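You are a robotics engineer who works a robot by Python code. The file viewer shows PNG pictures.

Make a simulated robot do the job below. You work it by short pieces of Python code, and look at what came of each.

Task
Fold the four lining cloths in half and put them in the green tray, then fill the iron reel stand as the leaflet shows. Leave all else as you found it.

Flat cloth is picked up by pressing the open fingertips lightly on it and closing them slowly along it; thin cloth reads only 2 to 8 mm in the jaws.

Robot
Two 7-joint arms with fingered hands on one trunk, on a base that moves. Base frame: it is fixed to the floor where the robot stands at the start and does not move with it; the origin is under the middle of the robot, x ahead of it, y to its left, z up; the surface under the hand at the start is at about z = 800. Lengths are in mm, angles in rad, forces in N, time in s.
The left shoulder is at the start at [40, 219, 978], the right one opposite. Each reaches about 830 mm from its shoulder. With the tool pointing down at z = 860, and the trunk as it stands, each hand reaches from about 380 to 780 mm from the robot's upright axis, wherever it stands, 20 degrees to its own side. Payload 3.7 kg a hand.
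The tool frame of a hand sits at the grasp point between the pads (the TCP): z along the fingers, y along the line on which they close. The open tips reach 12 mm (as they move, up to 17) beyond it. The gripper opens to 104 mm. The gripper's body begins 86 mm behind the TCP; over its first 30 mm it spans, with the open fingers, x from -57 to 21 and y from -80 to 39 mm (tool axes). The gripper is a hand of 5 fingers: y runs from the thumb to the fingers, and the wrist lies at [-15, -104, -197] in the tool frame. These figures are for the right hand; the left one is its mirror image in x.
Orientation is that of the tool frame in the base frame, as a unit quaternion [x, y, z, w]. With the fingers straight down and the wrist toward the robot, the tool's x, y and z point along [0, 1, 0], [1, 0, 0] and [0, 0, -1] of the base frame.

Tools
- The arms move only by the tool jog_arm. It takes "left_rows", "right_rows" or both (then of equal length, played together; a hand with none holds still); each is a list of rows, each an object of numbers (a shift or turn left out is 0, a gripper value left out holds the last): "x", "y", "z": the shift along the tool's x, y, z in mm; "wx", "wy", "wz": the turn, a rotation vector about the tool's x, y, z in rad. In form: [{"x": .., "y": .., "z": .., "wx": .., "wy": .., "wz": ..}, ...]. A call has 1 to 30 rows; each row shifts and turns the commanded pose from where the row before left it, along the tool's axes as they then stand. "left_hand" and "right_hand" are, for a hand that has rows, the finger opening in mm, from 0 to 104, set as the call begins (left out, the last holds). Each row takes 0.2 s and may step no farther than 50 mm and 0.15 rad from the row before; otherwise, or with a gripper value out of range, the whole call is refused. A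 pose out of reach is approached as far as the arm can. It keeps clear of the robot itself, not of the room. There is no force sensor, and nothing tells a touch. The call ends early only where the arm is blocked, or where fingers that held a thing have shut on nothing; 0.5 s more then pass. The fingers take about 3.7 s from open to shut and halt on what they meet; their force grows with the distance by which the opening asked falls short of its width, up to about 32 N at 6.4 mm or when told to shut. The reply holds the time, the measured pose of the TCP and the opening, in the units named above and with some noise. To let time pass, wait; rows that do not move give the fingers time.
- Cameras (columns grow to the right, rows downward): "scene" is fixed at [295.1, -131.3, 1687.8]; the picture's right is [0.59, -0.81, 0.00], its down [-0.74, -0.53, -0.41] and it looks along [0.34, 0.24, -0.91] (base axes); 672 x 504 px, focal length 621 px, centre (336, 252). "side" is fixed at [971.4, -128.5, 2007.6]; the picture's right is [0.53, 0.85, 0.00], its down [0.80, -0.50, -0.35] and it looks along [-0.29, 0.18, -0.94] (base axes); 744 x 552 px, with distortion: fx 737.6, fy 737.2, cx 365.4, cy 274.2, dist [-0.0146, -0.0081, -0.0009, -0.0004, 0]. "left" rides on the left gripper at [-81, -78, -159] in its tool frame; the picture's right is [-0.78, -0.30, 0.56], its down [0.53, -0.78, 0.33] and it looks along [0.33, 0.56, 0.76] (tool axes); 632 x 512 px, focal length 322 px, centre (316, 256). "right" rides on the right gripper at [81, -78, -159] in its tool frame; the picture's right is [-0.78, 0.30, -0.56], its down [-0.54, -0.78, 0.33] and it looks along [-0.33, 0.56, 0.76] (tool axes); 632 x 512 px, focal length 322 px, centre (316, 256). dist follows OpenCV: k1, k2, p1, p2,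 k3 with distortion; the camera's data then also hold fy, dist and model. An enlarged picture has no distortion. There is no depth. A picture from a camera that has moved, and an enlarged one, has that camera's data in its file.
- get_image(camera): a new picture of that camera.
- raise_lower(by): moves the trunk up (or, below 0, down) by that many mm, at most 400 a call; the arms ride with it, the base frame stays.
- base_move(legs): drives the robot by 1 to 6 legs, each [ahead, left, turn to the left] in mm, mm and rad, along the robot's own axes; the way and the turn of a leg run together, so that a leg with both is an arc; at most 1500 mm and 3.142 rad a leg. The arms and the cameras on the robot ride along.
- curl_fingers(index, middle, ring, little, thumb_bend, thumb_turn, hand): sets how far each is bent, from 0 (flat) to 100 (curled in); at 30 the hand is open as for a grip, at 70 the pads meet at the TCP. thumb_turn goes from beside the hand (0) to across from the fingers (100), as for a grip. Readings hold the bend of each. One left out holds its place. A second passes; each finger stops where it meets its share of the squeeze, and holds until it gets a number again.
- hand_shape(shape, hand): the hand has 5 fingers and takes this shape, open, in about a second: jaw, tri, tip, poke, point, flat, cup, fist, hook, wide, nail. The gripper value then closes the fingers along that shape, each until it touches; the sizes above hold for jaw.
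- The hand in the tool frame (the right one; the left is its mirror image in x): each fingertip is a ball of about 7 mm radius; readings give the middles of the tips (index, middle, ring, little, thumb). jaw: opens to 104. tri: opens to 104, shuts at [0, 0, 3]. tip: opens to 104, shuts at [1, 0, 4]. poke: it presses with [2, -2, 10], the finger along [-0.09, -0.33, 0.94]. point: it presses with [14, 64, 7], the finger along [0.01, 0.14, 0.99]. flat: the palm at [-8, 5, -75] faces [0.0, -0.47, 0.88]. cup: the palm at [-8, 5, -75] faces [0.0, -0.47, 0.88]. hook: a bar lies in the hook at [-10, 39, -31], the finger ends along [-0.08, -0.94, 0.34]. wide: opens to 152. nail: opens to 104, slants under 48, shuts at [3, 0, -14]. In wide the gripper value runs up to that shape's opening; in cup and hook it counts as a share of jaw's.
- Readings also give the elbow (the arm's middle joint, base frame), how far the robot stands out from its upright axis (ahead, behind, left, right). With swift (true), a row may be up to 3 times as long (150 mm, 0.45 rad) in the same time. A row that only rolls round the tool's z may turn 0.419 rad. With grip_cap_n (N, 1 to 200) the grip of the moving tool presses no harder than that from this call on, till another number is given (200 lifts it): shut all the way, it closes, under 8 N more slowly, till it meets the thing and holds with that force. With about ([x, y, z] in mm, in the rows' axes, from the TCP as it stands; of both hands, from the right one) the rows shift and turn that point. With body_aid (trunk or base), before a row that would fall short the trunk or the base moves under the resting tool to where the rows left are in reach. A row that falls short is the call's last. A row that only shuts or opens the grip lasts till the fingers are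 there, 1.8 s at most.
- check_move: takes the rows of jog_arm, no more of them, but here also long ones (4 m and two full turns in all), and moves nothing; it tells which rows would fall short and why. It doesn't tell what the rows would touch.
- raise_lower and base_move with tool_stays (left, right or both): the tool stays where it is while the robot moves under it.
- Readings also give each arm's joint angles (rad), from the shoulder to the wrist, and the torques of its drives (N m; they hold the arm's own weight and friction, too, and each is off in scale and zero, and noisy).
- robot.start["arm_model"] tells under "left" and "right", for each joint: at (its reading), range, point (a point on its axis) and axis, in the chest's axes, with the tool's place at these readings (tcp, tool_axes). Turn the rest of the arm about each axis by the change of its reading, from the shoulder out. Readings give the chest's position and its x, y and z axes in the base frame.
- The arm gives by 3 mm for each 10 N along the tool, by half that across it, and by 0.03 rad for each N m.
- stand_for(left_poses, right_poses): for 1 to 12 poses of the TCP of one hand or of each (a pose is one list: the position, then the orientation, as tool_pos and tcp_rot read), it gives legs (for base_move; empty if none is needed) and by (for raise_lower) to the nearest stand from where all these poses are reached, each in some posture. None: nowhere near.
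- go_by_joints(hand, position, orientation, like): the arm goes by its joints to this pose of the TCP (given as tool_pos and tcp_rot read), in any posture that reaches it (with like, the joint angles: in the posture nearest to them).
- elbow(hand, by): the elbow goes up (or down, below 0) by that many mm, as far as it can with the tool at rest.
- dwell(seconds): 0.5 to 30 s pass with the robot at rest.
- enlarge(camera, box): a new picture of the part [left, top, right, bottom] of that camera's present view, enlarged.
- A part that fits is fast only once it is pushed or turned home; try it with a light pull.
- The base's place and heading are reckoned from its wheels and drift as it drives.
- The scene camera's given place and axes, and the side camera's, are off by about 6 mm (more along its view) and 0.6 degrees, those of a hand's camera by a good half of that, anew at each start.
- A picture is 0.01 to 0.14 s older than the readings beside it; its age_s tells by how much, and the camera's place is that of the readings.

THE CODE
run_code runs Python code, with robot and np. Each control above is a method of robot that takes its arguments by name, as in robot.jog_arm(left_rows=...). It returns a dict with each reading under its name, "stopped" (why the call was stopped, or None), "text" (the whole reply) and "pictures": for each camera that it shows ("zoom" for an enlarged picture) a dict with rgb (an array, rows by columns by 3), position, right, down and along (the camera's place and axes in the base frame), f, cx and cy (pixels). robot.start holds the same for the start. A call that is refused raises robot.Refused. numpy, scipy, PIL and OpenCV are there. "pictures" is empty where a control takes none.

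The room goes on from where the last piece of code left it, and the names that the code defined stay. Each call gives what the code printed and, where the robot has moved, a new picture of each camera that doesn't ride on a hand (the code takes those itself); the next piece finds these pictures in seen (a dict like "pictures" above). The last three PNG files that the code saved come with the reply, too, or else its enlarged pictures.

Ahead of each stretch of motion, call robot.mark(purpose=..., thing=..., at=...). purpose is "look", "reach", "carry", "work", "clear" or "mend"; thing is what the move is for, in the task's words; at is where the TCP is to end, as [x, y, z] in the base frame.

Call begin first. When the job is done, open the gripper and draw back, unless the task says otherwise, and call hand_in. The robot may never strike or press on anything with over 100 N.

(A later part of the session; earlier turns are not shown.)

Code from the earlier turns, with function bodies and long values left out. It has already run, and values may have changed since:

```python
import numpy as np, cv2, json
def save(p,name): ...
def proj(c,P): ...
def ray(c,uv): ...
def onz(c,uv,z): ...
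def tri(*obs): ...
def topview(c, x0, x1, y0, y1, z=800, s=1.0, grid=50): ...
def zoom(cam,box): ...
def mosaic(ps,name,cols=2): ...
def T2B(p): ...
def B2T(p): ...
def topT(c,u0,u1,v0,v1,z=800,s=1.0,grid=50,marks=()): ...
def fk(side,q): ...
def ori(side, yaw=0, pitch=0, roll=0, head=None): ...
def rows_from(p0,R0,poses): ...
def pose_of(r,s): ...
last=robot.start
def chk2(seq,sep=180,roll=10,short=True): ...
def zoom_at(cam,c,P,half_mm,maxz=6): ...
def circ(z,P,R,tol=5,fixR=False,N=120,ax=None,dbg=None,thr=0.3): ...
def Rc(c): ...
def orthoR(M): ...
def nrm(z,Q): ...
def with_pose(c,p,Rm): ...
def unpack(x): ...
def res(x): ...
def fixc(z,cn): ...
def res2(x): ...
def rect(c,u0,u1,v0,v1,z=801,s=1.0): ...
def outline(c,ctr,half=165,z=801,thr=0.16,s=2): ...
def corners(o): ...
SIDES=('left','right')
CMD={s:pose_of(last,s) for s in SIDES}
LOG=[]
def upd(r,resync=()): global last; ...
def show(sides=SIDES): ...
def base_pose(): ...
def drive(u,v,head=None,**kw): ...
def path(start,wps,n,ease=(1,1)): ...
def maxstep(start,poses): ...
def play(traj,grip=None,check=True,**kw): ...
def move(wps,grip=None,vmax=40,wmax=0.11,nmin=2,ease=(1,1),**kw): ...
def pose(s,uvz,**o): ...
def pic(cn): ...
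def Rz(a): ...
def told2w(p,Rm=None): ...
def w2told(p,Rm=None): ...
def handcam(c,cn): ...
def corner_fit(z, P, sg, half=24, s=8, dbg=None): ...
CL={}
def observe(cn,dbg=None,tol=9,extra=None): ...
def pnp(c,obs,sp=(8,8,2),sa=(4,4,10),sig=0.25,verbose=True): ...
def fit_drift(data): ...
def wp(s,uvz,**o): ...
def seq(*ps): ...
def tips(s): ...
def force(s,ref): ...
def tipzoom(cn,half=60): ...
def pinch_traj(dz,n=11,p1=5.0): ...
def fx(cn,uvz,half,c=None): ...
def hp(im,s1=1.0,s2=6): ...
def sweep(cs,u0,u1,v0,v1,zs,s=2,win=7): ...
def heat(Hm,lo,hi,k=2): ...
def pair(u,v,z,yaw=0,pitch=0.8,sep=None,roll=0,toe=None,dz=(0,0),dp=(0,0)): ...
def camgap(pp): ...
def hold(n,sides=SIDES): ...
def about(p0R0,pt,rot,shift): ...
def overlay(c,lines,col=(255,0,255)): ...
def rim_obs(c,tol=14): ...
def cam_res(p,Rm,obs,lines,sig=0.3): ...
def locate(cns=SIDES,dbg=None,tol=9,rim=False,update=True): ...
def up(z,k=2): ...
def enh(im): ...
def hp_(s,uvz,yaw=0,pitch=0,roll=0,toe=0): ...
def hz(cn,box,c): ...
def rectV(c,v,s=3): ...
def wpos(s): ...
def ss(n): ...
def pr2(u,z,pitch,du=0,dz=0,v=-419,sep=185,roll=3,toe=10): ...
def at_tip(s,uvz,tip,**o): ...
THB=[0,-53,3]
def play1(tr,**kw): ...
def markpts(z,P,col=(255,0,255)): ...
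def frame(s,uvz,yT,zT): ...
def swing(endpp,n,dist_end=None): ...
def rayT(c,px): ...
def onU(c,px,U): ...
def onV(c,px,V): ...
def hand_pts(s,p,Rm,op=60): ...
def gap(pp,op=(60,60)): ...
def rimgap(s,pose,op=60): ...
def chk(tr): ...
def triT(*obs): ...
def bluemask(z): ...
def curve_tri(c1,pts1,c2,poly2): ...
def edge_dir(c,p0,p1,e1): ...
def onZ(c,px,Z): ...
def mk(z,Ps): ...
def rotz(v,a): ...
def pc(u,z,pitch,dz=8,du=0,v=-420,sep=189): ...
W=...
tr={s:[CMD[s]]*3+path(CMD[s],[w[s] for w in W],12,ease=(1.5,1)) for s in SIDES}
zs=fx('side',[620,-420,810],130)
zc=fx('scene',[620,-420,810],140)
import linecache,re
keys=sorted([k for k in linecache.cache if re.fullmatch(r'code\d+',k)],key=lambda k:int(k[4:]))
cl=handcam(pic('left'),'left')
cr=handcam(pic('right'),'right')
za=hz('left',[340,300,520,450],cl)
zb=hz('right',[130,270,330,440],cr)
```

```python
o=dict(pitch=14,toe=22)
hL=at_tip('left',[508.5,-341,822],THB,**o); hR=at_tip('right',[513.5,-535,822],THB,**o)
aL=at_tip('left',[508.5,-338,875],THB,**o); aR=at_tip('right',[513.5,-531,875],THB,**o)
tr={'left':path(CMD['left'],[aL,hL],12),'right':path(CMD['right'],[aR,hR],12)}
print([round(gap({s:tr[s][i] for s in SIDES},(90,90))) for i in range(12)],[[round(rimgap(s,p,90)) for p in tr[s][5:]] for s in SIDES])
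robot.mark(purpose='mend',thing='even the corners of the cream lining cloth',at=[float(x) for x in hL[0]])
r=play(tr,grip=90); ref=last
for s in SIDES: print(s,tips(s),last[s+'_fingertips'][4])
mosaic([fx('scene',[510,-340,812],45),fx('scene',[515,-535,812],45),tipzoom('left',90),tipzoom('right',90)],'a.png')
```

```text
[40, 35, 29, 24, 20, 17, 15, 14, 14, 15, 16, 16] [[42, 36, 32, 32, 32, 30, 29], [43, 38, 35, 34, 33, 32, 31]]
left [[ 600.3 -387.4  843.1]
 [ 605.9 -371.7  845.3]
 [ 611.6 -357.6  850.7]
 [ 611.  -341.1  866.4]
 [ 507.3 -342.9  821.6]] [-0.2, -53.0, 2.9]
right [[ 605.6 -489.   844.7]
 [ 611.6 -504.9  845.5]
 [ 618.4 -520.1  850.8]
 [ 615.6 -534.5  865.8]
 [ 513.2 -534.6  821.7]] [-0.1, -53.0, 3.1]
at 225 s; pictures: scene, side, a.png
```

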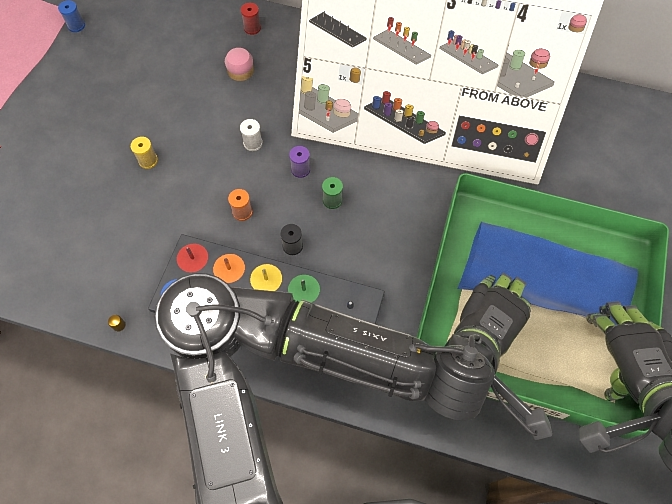

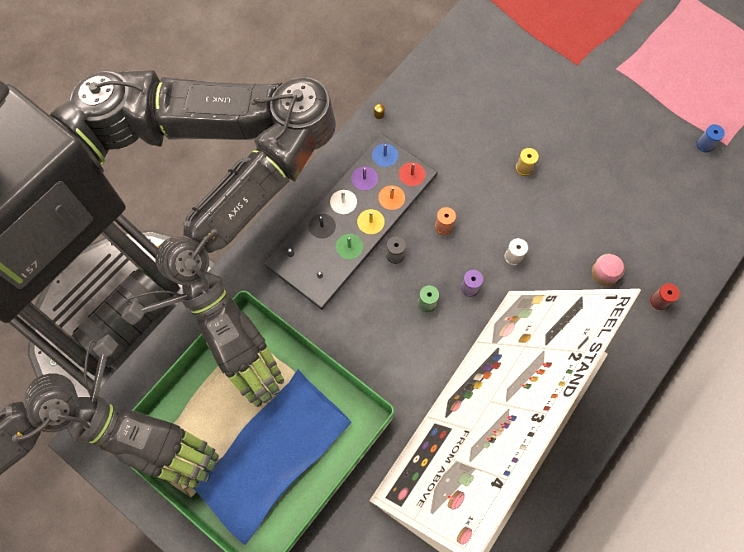

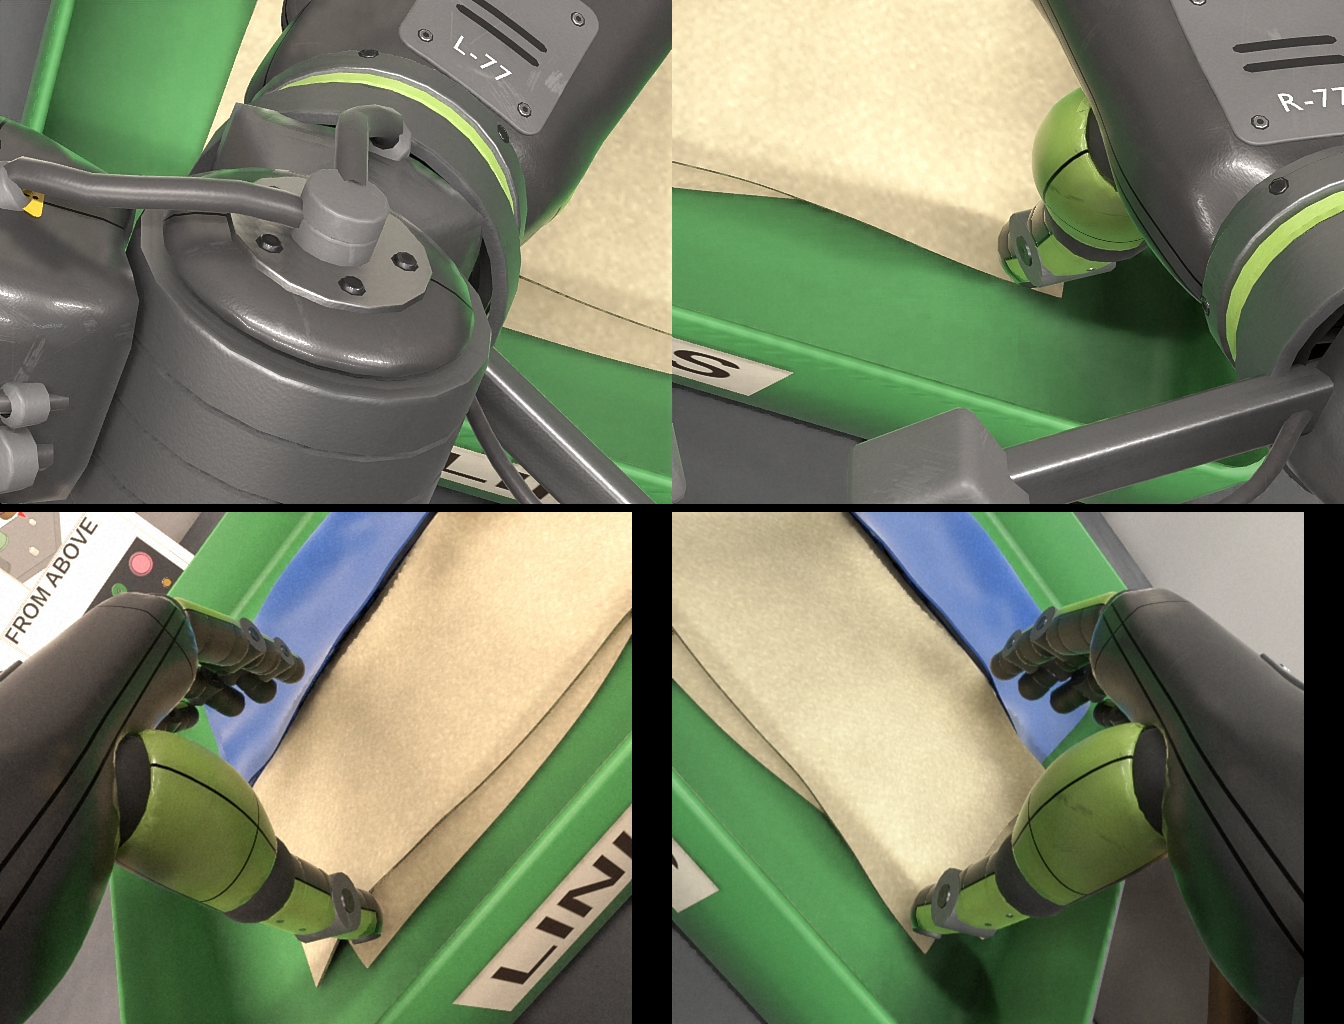

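```python
dL=at_tip('left',[508.8,-340,810.2],THB,**o); dR=at_tip('right',[513.5,-535,810.6],THB,**o)
robot.mark(purpose='work',thing='even the corners of the cream lining cloth',at=[float(x) for x in dL[0]])
r=play({'left':path(CMD['left'],[dL],3),'right':path(CMD['right'],[dR],3)})
for s in SIDES: print(s,force(s,ref),tips(s)[4])
eL=at_tip('left',[509.5,-318,810.2],THB,**o); eR=at_tip('right',[518,-535,810.6],THB,**o)
r=play({'left':path(dL,[eL],6),'right':path(dR,[eR],6)})
for s in SIDES: print(s,force(s,ref),tips(s)[4])
mosaic([tipzoom('left',110),tipzoom('right',110)],'a.png')
```

```text
left [0.1 0.5 5.9] [ 508.1 -340.9  813.8]
right [1.9 1.7 2.3] [ 513.6 -535.2  813.8]
left [-1.   0.8  6. ] [ 508.8 -319.2  813.4]
right [-2.2 -0.6  5. ] [ 517.2 -533.9  813.2]
at 228 s; pictures: scene, side, a.png
```

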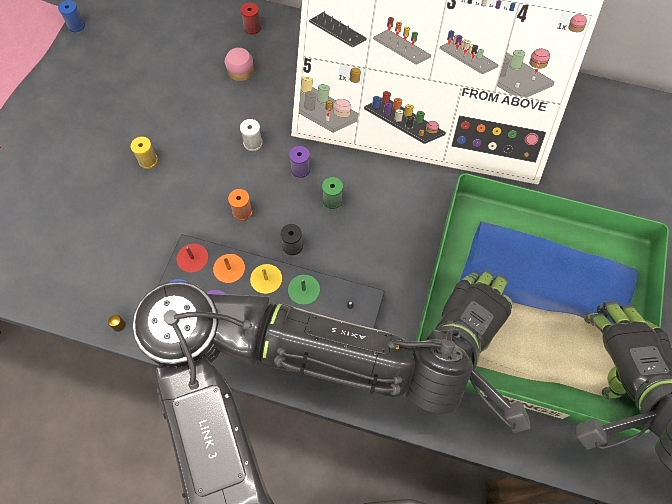

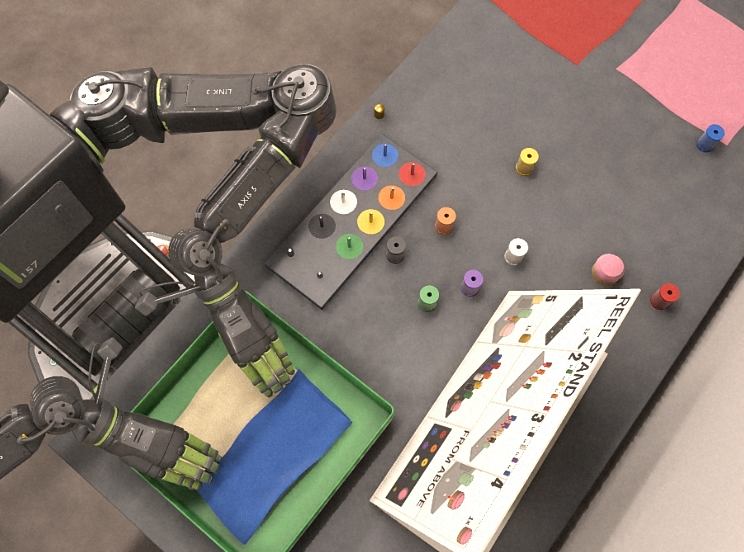

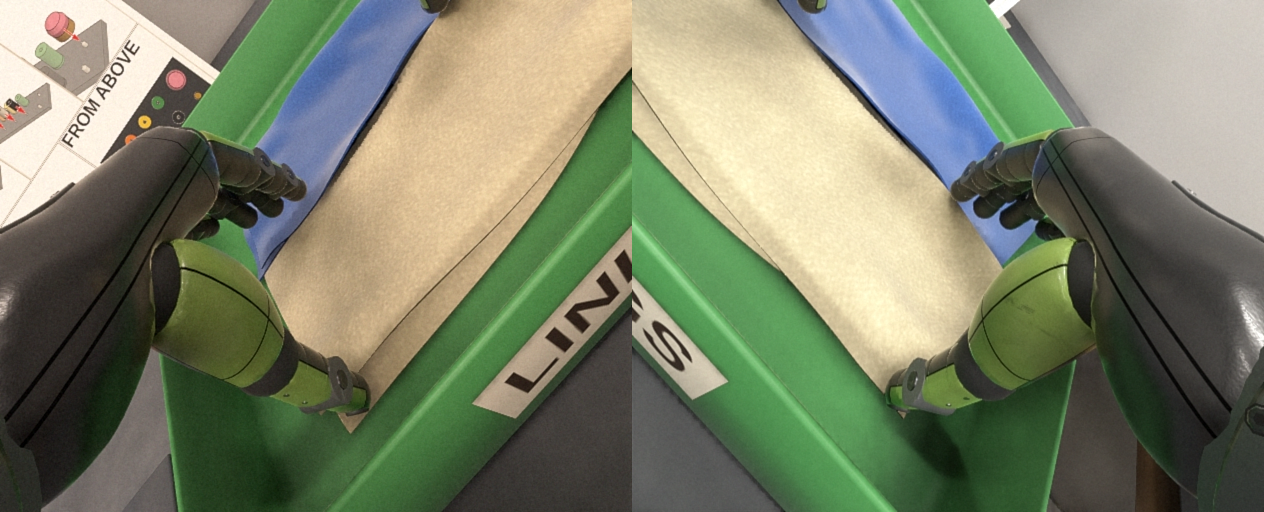

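```python
uL=at_tip('left',[512,-318,880],THB,**o); uR=at_tip('right',[520,-530,875],THB,**o)
tvL=frame('left',[620,-130,1020],[1,0,0],[0,-1,-0.15]); tvR=hp_('right',[600,-365,915],pitch=0.3,toe=-3)
wl=[uL,hp_('left',[590,-250,975],pitch=8,roll=40,toe=10),tvL]; wr=[uR,hp_('right',[590,-450,915],pitch=4,toe=8),tvR]
tr={'left':path(CMD['left'],wl,18,ease=(0.6,1)),'right':path(CMD['right'],wr,18,ease=(0.8,1))}
print([maxstep(CMD[s],tr[s]) for s in SIDES],[round(gap({s:tr[s][i] for s in SIDES},(70,70))) for i in range(18)],[min(round(rimgap(s,p,80)) for p in tr[s]) for s in SIDES])
robot.mark(purpose='clear',thing='cream lining cloth',at=[float(x) for x in tvR[0]])
r=play1(tr,left_hand=36.,right_hand=66.); show()
zs=fx('side',[620,-420,810],150); zc=fx('scene',[600,-420,810],150)
mosaic([np.asarray(topT(z,460,790,-590,-250,z=808,s=2.2)) for z in (zs,zc)],'b.png',cols=2)
mosaic([pic('left'),pic('right')],'a.png')
D=np.array([[l['right_grip_width'],*np.array(l['right_fingertips'])[[0,1,4]][:,1:].ravel(),l['t']] for l in LOG if 'right_fingertips' in l]); D=D[np.argsort(D[:,0])]
_,ix=np.unique((D[:,0]/3).round(),return_index=True); print(D[ix])
```

```text
[(np.float64(30.15204543266495), np.float64(0.15674480880662459)), (np.float64(16.705822569927196), np.float64(0.0733954468669501))] [39, 42, 46, 52, 73, 103, 131, 154, 166, 172, 167, 161, 154, 149, 144, 141, 139, 138] [33, 29]
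Traceback (most recent call last):
  File "code112", line 7, in <module>
    r=play1(tr,left_hand=36.,right_hand=66.); show()
  File "code63", line 13, in play1
    r=robot.jog_arm(**kw)
Refused: row 7 steps farther than a row can; nothing moved
at 228 s; pictures: scene, side
```

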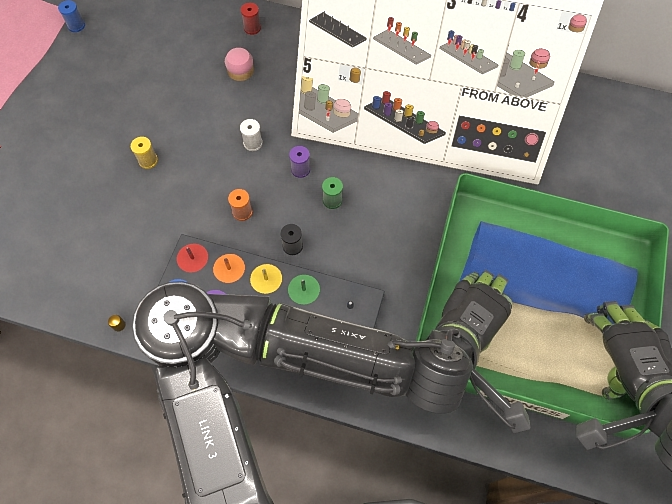

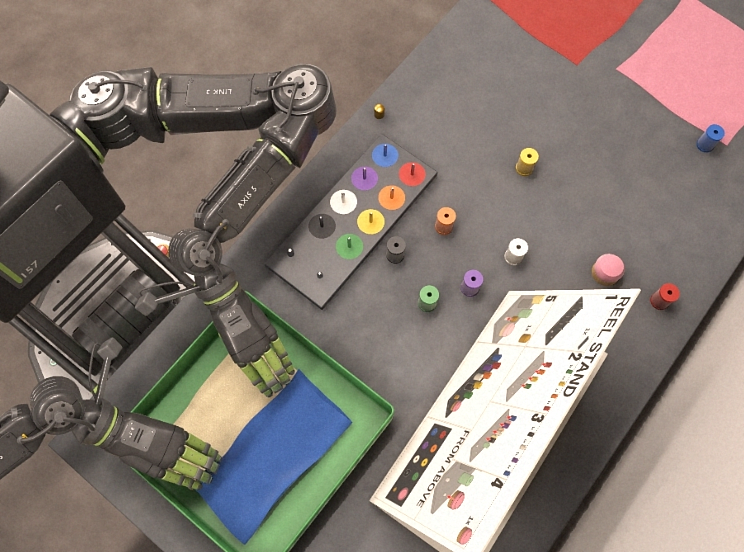

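```python
tr={'left':path(CMD['left'],wl,20,ease=(0.6,1)),'right':path(CMD['right'],wr,20,ease=(0.8,1))}
print([maxstep(CMD[s],tr[s]) for s in SIDES])
r=play1(tr); show()
zs=fx('side',[620,-420,810],150); zc=fx('scene',[600,-420,810],150)
mosaic([np.asarray(topT(z,460,790,-590,-250,z=808,s=2.2)) for z in (zs,zc)],'b.png',cols=2)
mosaic([pic('left'),pic('right')],'a.png')
D=np.array([[l['right_grip_width'],*np.array(l['right_fingertips'])[[0,1,4]][:,1:].ravel(),l['t']] for l in LOG if 'right_fingertips' in l]); D=D[np.argsort(D[:,0])]
_,ix=np.unique((D[:,0]/3).round(),return_index=True); print(D[ix])
```

```text
[(np.float64(28.499031596234268), np.float64(0.1405727159821515)), (np.float64(15.231193239656557), np.float64(0.0663048195592801))]
left T [ 620.2 -123.1 1018.6] err [-0.4 -1.9  0.1] rot mrad [ 5.8  2.9 -1.4] grip 93.4 elbowT [235.1 124.9 975. ]
   q [1.358, 1.347, -1.147, 1.583, 2.667, -0.759, 0.37] tq [11.22, 2.45, 8.47, 0.63, 0.61, 0.68, 0.12]
right T [ 597.7 -355.   917.1] err [-0.2  1.   0.1] rot mrad [-0.5  2.5  2.6] grip 88.1 elbowT [ 424.7 -650.5 1086.9]
   q [1.895, 0.145, -1.541, 1.566, 1.246, -1.569, 1.447] tq [15.91, 0.37, 5.93, -0.72, -0.72, 0.13, 0.13]
t 232.7 base T [  91.4 -393.6    0. ] 0.306 chest [  93.4 -393.7  984.7]
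[[  0.   -3.8   2.   -3.8   1.3  -7.9  -1.1   9.5]
 [  2.5   8.4   4.5  13.2   3.7   3.6  -1.7 127.5]
 [  4.6   8.8   5.1  13.9   2.9   3.6  -1.7 109.8]
 [ 14.5  12.2   3.1  12.6   3.1 -13.1   1.9  17.5]
 [ 23.9  11.1   2.6  27.9   4.1  -9.7   0.6 102.9]
 [ 32.9  21.8   3.7  22.    3.4 -22.6   2.8 221.7]
 [ 35.   24.9   4.   25.2   4.4 -25.8   3.3 167.9]
 [ 40.7  27.1   3.8  28.    3.9 -28.5   2.8  83.3]
 [ 46.7  31.2   4.1  30.8   3.9 -32.    3.4  37.4]
 [ 50.1  32.3   3.8  31.7   3.8 -32.8   2.9 163.5]
 [ 52.9  34.    4.   34.6   4.1 -35.    2.5   5.6]
 [ 58.   35.5   3.2  35.8   3.8 -37.1   2.6  20.1]
 [ 72.9  43.1   4.   42.9   3.6 -43.5   2.7  99.1]
 [ 74.3  45.8   3.8  45.4   4.1 -45.5   3.5  95.5]
 [ 76.6  46.    3.6  46.    5.  -46.5   3.6  15.1]
 [ 88.1  52.3   3.2  51.9   3.8 -52.8   2.5 232.7]
 [ 89.   52.3   3.2  51.9   3.8 -53.    3.1 224.7]
 [ 92.2  58.8   2.9  59.5   3.5 -48.8   2.8  30. ]
 [ 98.9  58.8   2.9  59.5   3.5 -59.6   2.2  35. ]
 [103.7  57.6   3.9  59.    4.5 -58.4   2.3   2.6]]
at 233 s; pictures: scene, side, b.png, a.png
```

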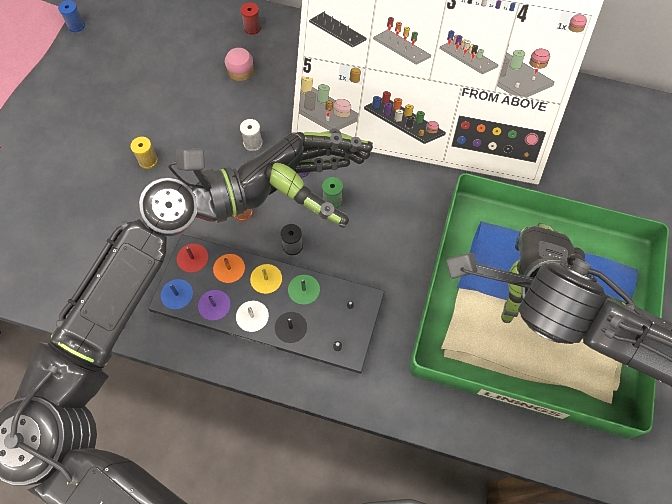

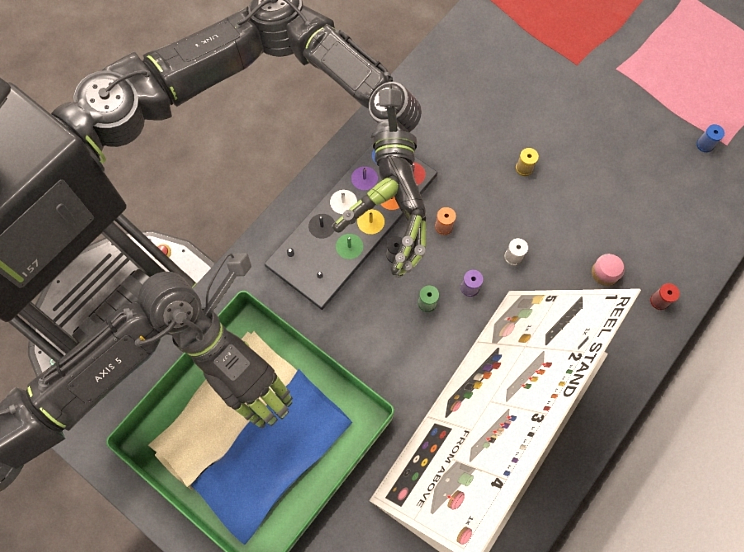

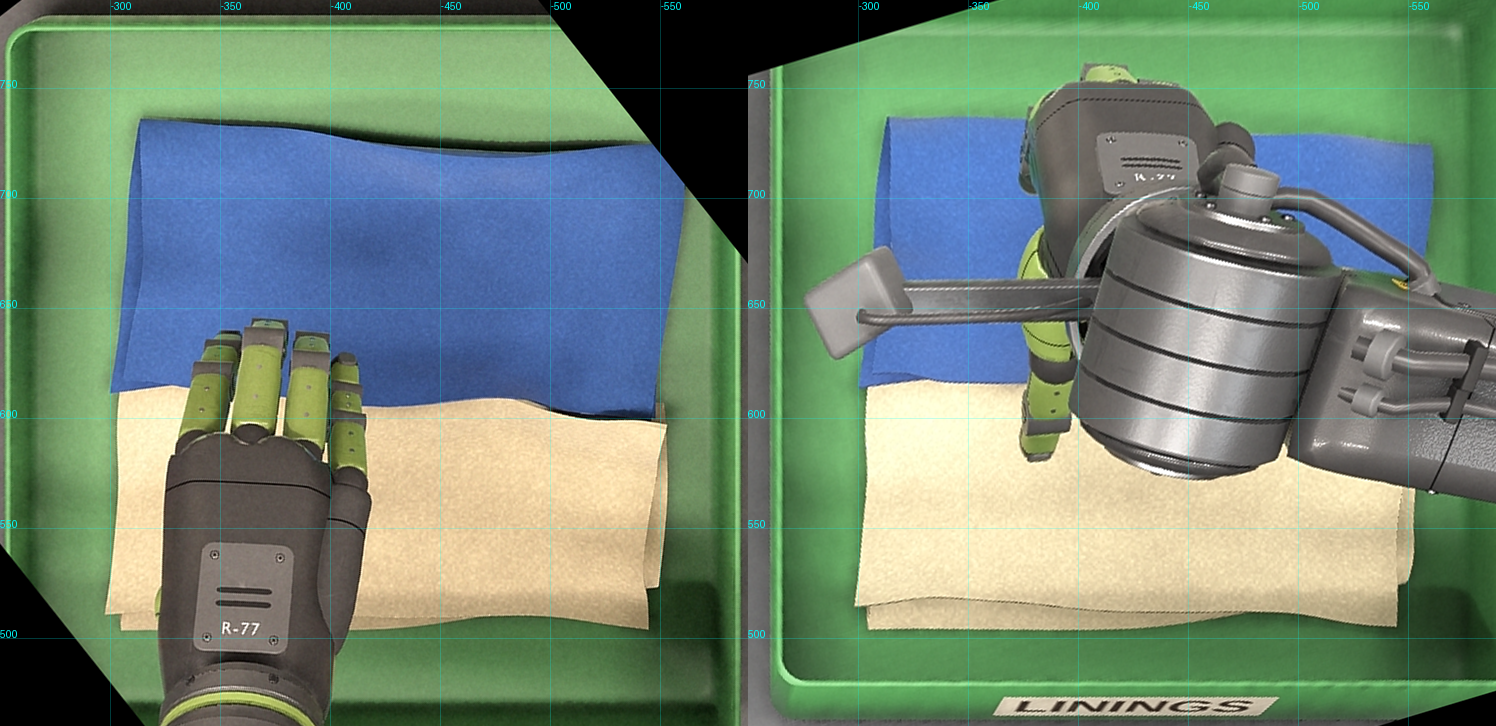

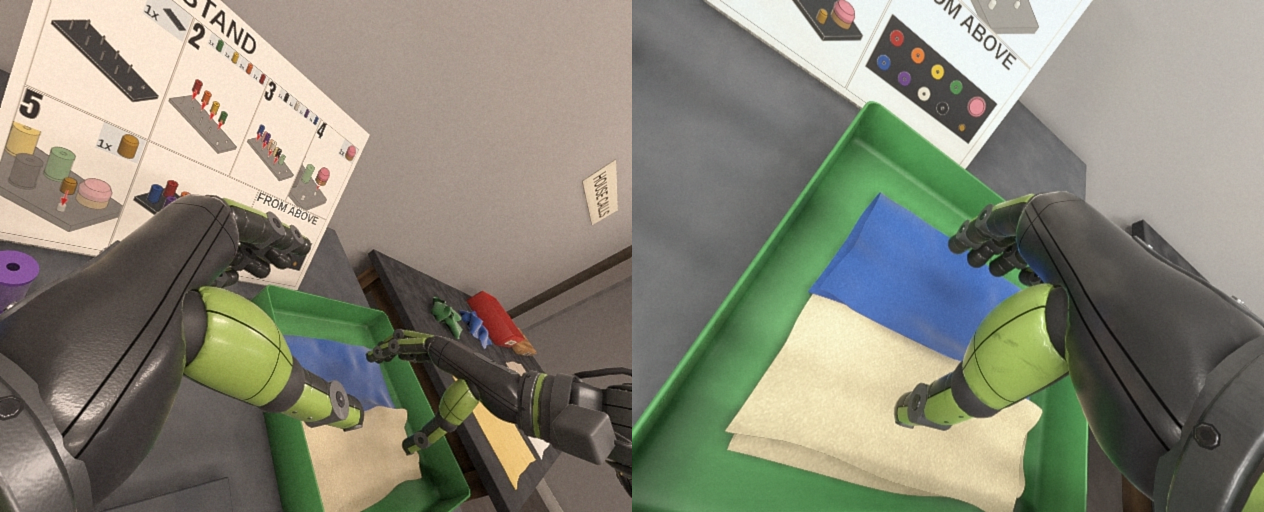

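```python
robot.mark(purpose='reach',thing='red lining cloth',at=T2B([600,537,915]).tolist())
r=drive(100,485); show()
print(list(CL))
HC=locate(tol=20); HC=locate(tol=7)
mosaic([HC['left'],HC['right']],'a.png')
for s in SIDES: print(s,wpos(s))
```

```text
left T [ 630.4  745.7 1019. ] err [0. 0. 0.] rot mrad [0. 0. 0.] grip 93.4 elbowT [242.8 991.7 974.9]
   q [1.358, 1.347, -1.147, 1.585, 2.665, -0.759, 0.372] tq [10.28, 3.17, 8.5, -0.32, 0.78, 0.48, -0.04]
right T [610.2 512.9 917.6] err [0. 0. 0.] rot mrad [0. 0. 0.] grip 88.1 elbowT [ 438.9  216.2 1087. ]
   q [1.895, 0.15, -1.541, 1.569, 1.246, -1.569, 1.447] tq [16.53, -1.03, 5.73, -1.02, -0.67, 0.1, 0.1]
t 237.9 base T [103.6 472.1   0. ] 0.316 chest [106.1 471.7 984.6]
[('pink', 'NR'), ('red', 'FR'), ('pink', 'FL'), ('red', 'NR'), ('red', 'NL')]
drift T [ 4.3 -6.9  0. ] mrad 16.6
  left rest [-0. -0. -0.] [-0. -0. -0.] [] rim 0 rms None
  right rest [0.  0.  0.3] [-0.1 -0.6  0.3] ['r_blue', 'pinkNR', 'redFR'] rim 0 rms 0.03
drift T [ 5.3 -7.5  0. ] mrad 16.8
  left rest [ 0.8 -0.4  0.9] [-2.7 -2.9  1. ] ['pinkNR'] rim 0 rms 0.03
  right rest [-0.8  0.4  0.4] [ 0.4 -0.5  0.2] ['r_blue', 'pinkNR', 'redFR'] rim 0 rms 0.04
left [ 623.1  748.7 1020.5]
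right [606.8 515.5 915.6]
at 238 s; pictures: scene, side, a.png
```

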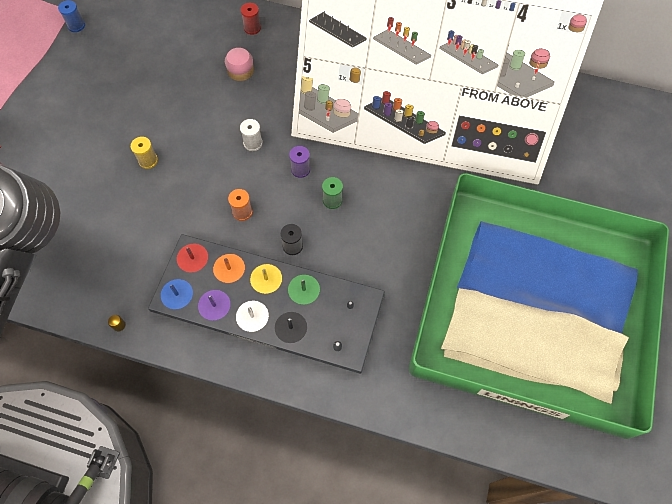

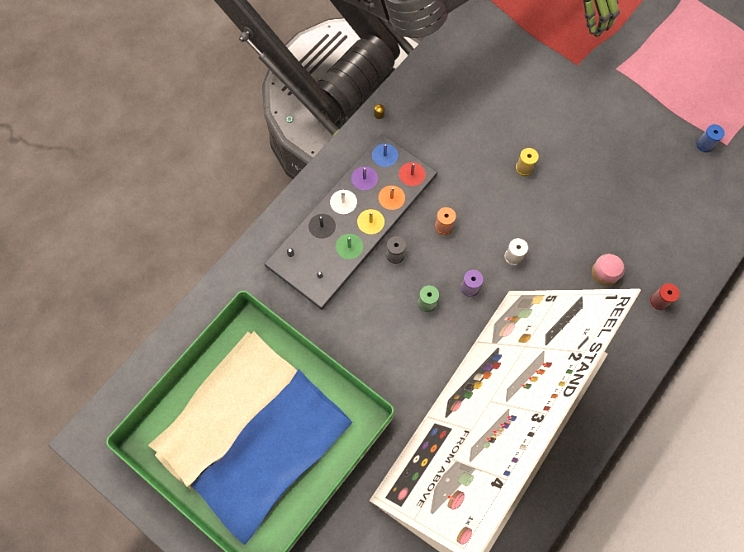

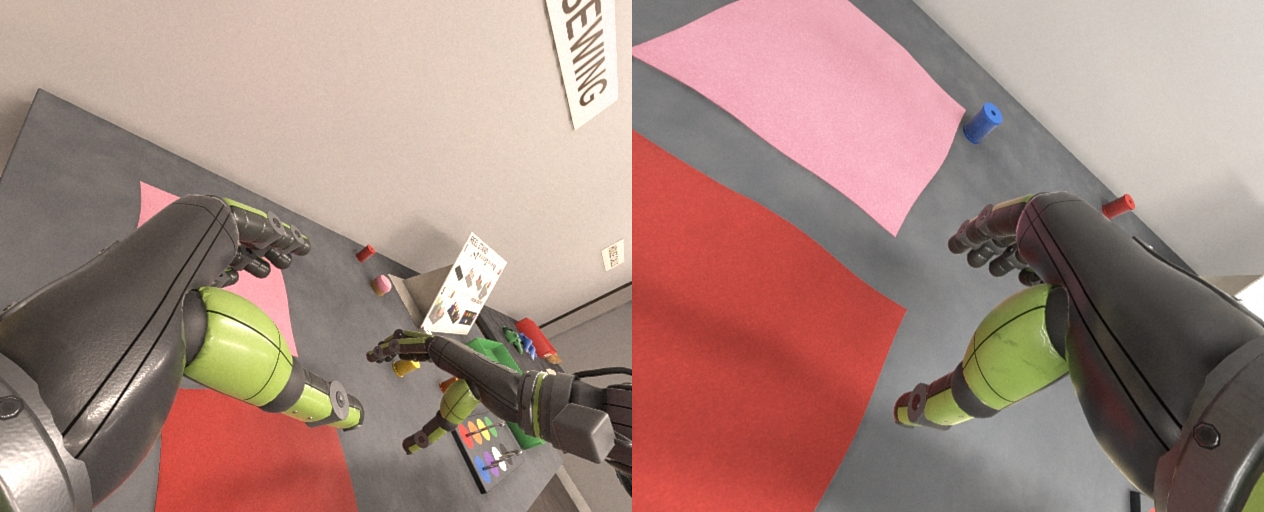

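```python
a=topT(HC['right'],520,760,440,680,z=801,s=2.5,grid=25); b=topT(fx('side',[640,560,800],100),520,760,440,680,z=801,s=2.5,grid=25)
mosaic([np.asarray(a),np.asarray(b)],'a.png')
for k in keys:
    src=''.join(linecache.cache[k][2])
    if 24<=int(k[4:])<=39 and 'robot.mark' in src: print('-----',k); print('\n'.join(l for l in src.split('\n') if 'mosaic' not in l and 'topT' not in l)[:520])
```

```text
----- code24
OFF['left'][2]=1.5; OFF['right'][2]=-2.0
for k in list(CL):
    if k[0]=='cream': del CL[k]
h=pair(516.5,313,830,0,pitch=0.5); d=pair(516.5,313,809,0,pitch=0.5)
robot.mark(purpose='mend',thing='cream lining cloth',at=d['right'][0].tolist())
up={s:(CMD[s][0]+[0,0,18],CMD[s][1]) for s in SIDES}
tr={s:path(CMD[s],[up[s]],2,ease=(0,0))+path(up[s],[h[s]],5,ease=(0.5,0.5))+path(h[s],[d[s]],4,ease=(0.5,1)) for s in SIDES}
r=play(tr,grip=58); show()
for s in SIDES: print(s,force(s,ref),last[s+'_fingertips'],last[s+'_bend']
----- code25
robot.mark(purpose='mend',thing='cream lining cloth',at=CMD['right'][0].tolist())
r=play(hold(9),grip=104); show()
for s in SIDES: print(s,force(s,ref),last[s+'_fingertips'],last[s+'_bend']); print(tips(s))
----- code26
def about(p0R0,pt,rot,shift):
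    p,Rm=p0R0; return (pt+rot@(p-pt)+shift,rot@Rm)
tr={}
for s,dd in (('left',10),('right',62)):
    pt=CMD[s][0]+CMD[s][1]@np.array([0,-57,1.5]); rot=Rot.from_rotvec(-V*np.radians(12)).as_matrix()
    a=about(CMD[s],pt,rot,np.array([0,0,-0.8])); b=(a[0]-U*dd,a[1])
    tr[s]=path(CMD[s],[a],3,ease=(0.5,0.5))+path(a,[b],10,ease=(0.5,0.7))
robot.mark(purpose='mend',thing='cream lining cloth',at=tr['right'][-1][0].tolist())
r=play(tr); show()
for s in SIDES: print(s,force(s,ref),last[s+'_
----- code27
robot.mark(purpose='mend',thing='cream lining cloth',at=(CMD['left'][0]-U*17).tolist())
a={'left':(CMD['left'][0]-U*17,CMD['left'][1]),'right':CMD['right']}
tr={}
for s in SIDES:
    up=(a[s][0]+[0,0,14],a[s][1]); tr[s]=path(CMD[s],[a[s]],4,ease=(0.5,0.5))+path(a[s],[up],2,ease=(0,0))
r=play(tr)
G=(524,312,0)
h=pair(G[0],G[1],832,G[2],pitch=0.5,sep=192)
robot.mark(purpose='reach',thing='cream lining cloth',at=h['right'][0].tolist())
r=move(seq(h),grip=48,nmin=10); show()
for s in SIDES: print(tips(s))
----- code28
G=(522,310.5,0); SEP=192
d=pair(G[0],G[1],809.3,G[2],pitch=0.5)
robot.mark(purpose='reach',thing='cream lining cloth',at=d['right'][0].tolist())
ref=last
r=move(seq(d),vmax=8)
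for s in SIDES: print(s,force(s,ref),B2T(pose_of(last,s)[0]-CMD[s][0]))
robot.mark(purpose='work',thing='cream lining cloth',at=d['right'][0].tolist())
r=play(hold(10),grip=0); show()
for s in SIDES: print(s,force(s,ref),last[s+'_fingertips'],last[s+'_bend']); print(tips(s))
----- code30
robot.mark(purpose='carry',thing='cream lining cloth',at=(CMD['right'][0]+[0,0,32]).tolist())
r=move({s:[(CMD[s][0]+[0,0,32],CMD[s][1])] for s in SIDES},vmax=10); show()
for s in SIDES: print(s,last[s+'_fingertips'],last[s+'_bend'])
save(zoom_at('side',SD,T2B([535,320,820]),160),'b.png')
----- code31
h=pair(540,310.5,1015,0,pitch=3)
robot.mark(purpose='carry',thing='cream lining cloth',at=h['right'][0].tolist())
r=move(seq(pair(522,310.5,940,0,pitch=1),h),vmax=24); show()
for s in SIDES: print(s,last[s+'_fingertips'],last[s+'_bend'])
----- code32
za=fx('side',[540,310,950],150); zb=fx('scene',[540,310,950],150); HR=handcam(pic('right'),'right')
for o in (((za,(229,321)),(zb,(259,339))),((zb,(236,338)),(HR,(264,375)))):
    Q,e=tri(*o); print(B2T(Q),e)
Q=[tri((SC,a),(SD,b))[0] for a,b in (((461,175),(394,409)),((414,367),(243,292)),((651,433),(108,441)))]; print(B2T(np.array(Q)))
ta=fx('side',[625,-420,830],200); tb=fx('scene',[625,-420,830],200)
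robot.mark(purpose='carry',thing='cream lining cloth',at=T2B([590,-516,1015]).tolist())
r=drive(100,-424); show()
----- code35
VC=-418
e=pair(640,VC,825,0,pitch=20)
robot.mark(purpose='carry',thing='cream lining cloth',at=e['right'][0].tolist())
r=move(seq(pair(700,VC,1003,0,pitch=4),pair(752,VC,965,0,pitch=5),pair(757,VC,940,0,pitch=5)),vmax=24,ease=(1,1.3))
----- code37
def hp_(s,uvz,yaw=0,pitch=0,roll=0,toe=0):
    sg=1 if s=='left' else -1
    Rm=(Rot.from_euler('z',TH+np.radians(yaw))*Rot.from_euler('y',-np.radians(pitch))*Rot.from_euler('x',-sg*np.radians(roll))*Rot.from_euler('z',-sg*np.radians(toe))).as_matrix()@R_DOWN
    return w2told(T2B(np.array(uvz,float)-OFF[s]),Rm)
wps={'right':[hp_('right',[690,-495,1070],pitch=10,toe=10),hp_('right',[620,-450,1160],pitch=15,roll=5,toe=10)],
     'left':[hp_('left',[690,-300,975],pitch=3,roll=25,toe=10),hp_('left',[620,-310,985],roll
at 238 s; pictures: a.png
```

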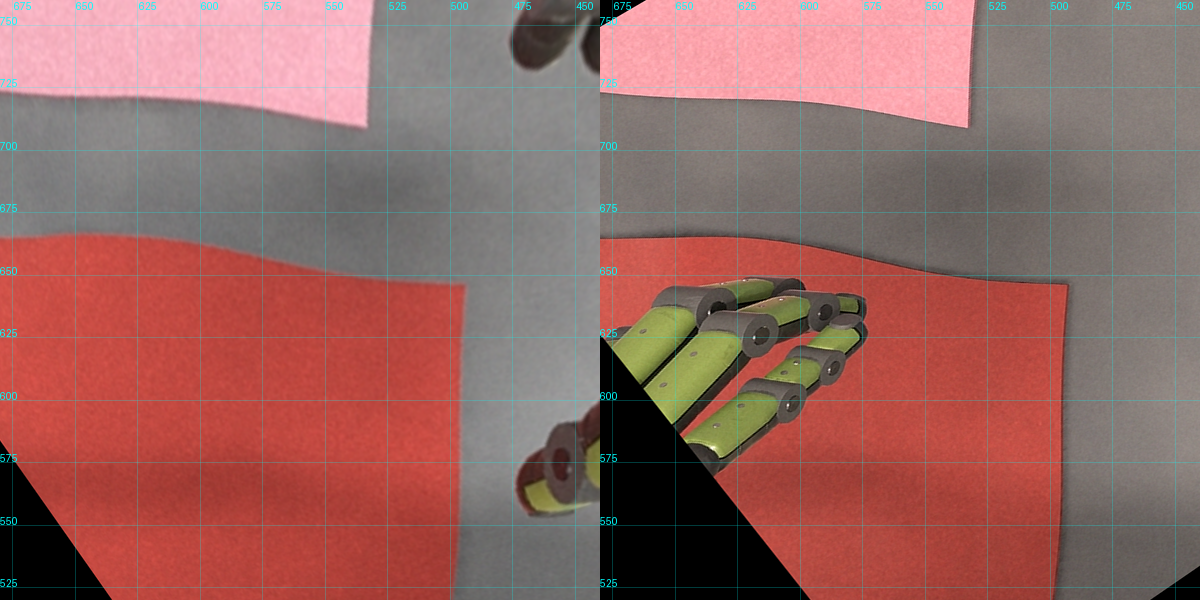

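```python
og=dict(yaw=-3,pitch=0.3,toe=0)
h=hp_('right',[598,530,835],**og); d=hp_('right',[598,530,809.3],**og)
robot.mark(purpose='reach',thing='red lining cloth',at=d[0].tolist())
ref=last
r=play1({'right':path(CMD['right'],[h,hp_('right',[598,530,815],**og),d],11,ease=(0.8,2.0)),'left':[CMD['left']]*11},right_hand=62.,left_hand=36.,grip_cap_n=200)
show(['right']); print(force('right',ref),last['right_fingertips'],last['right_bend']); print(tips('right'))
mosaic([pic('right'),tipzoom('right',70)],'a.png')
```

```text
right T [601.8 528.8 813.4] err [0.1 1.3 2.1] rot mrad [2.5 1.9 8.1] grip 61.6 elbowT [ 452.8  228.3 1035. ]
   q [1.735, 0.112, -1.67, 1.644, 1.075, -1.487, 1.618] tq [14.34, -0.82, 5.0, -0.23, -0.26, -0.03, 0.02]
t 240.6 base T [103.6 472.1   0. ] 0.316 chest [105.7 472.6 984.3]
[1.5 0.9 3.2] [[6.0, 38.3, 3.8], [-10.4, 38.4, 3.5], [-28.0, 39.8, 0.2], [-43.9, 42.8, -12.0], [-0.1, -38.6, 3.8]] [46.0, 47.0, 46.0, 44.0, 46.0, 99.0]
[[636.7 535.6 807.7]
 [636.  519.2 808. ]
 [636.6 501.6 811.3]
 [638.9 485.5 823.4]
 [559.6 532.9 807.5]]
at 241 s; pictures: scene, side, a.png
```

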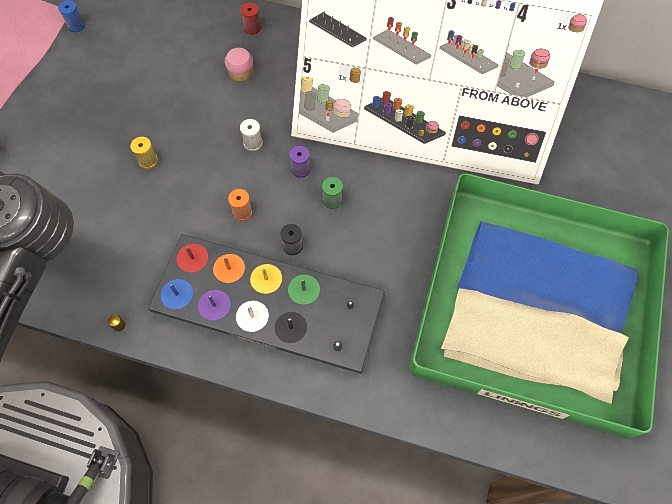

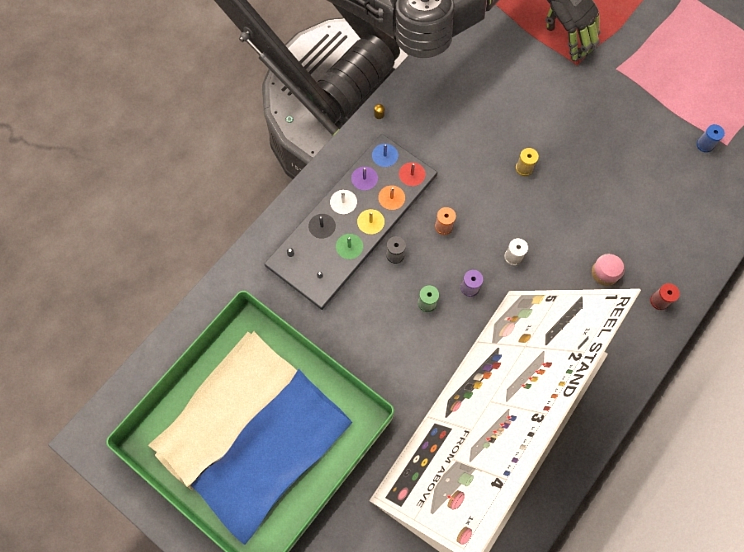

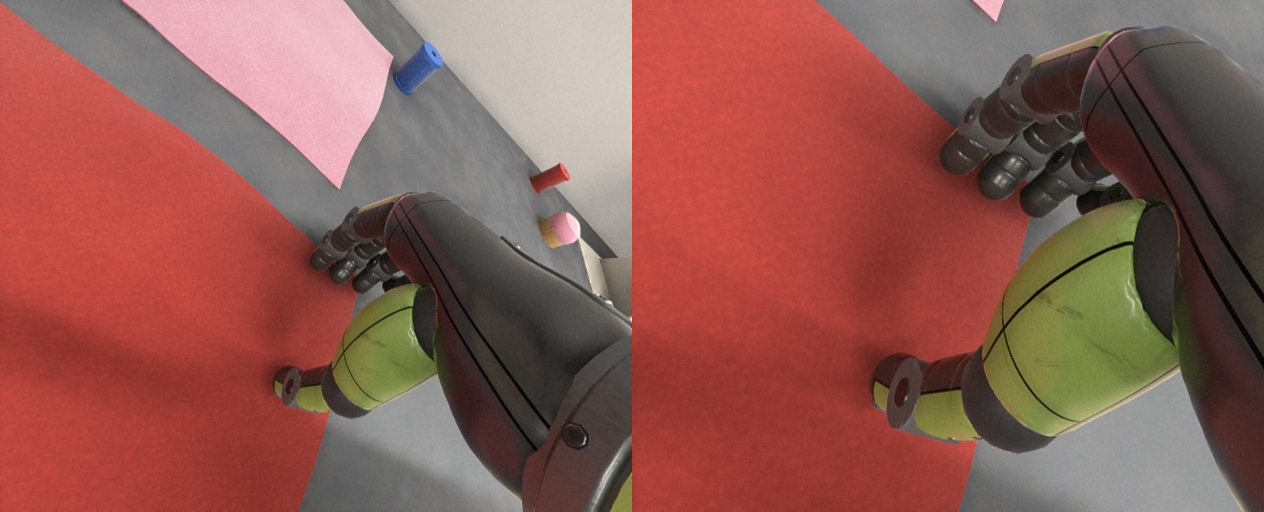

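```python
d2=hp_('right',[598,530,808.3],**og)
robot.mark(purpose='work',thing='pinch the red lining cloth',at=d2[0].tolist())
r=play({'right':[d2]*12},grip=0)
show(['right']); print(force('right',ref),last['right_fingertips'],last['right_bend'])
mosaic([pic('right'),tipzoom('right',55),pic('left'),fx('side',[600,530,810],60)],'a.png')
```

```text
right T [602.7 529.  813. ] err [1.1 1.5 2.7] rot mrad [ 3.6 -7.   0.9] grip 1.6 elbowT [ 452.9  228.5 1034. ]
   q [1.735, 0.11, -1.672, 1.646, 1.066, -1.491, 1.628] tq [13.12, -0.55, 4.44, 0.77, 0.35, -0.34, 0.04]
t 244.6 base T [103.6 472.1   0. ] 0.316 chest [105.8 472.8 984.3]
[4.7 3.2 4.3] [[7.5, 2.1, 3.9], [-10.4, 12.9, 2.6], [-27.0, 1.5, -0.5], [-42.9, 36.9, -10.6], [-3.6, 1.2, -1.8]] [70.0, 66.0, 71.0, 47.0, 70.0, 100.0]
at 245 s; pictures: scene, side, a.png
```

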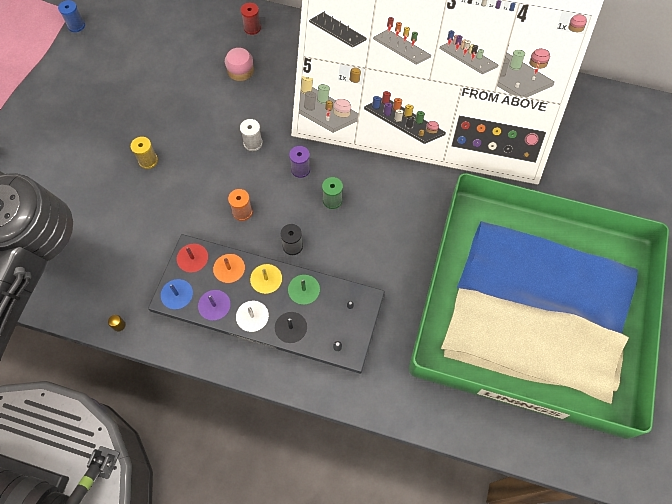

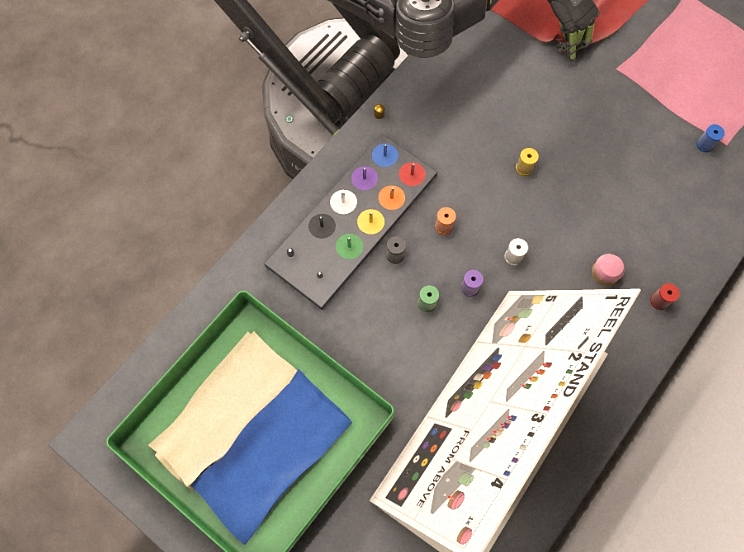

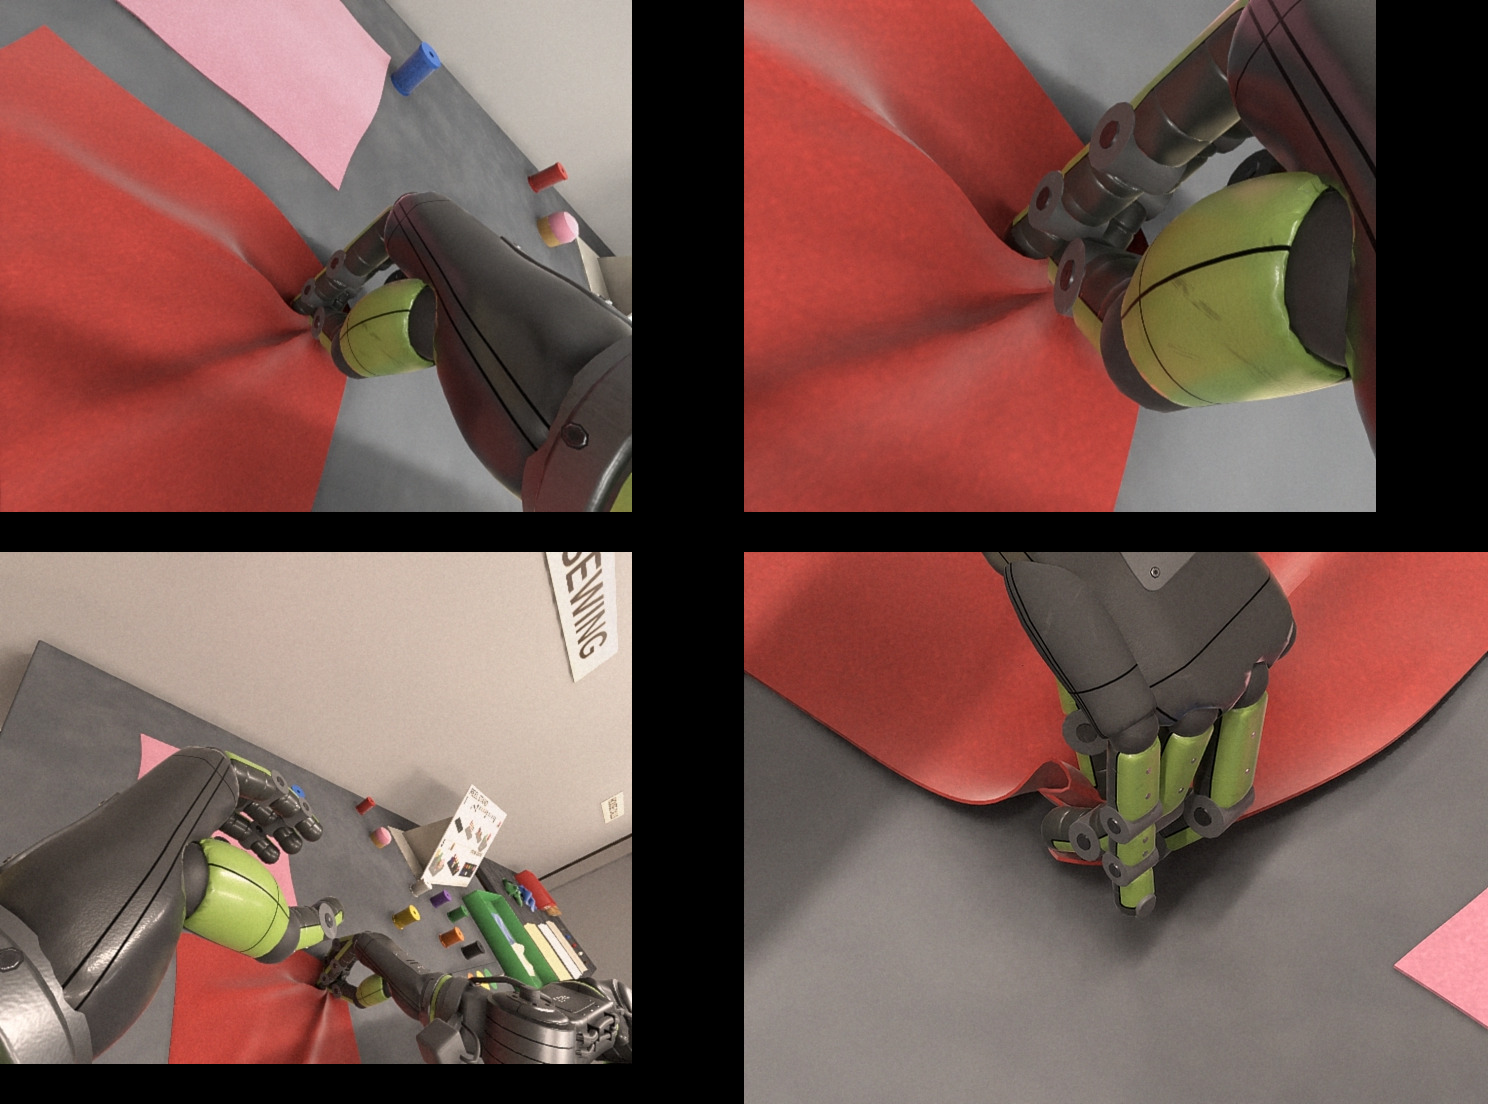

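```python
for k in list(CL):
    if k[0]=='red': del CL[k]
robot.mark(purpose='carry',thing='red lining cloth',at=T2B([615,385,1190]).tolist())
p0,R0=CMD['right']
first=[(p0+[0,0,z],R0) for z in (1.5,4,8,15,26)]
er=hp_('right',[615,385,1190],yaw=100,pitch=35,roll=-10,toe=8)
wr=[hp_('right',[590,535,900],yaw=5,pitch=3),hp_('right',[585,510,1040],yaw=35,pitch=15,roll=-3),er]
zT=np.array([-0.40,-0.89,-0.18]); yT=np.array([0.9,-0.41,0.0])
pl=frame('left',[640,560,1030],yT,zT)
tr={'right':first+path(first[-1],wr,23,ease=(0.3,1)),'left':[CMD['left']]*14+path(CMD['left'],[pl],14)}
print([maxstep(CMD[s],tr[s]) for s in SIDES],min(gap({s:tr[s][i] for s in SIDES},(40,0)) for i in range(28)))
r=play(tr); show()
mosaic([pic('left'),pic('right')],'a.png')
```

```text
[(np.float64(17.27919174626026), np.float64(0.039596210636043114)), (np.float64(29.505120122858333), np.float64(0.11064333834976922))] 120.52087439612794
left T [ 643.7  558.3 1028.1] err [-0.4  1.5 -0.4] rot mrad [-4.3  0.  -4.6] grip 36.8 elbowT [382.2 902.4 953. ]
   q [1.389, 0.813, -1.056, 1.386, 2.484, -0.955, 0.438] tq [15.6, 1.53, 7.95, 0.89, 0.86, 0.56, -0.02]
right T [ 616.4  382.8 1191.7] err [ 0.2  0.6 -0.3] rot mrad [-1.3  2.8  1.7] grip 0.7 elbowT [ 423.2  165.7 1102.1]
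   q [1.913, 0.293, -0.738, 0.614, 2.203, -1.745, -1.04] tq [17.77, -1.38, 2.71, 2.8, 0.89, 0.85, 0.09]
t 251.4 base T [103.6 472.1   0. ] 0.316 chest [106.9 470.8 984.7]
at 253 s; pictures: scene, side, a.png
```

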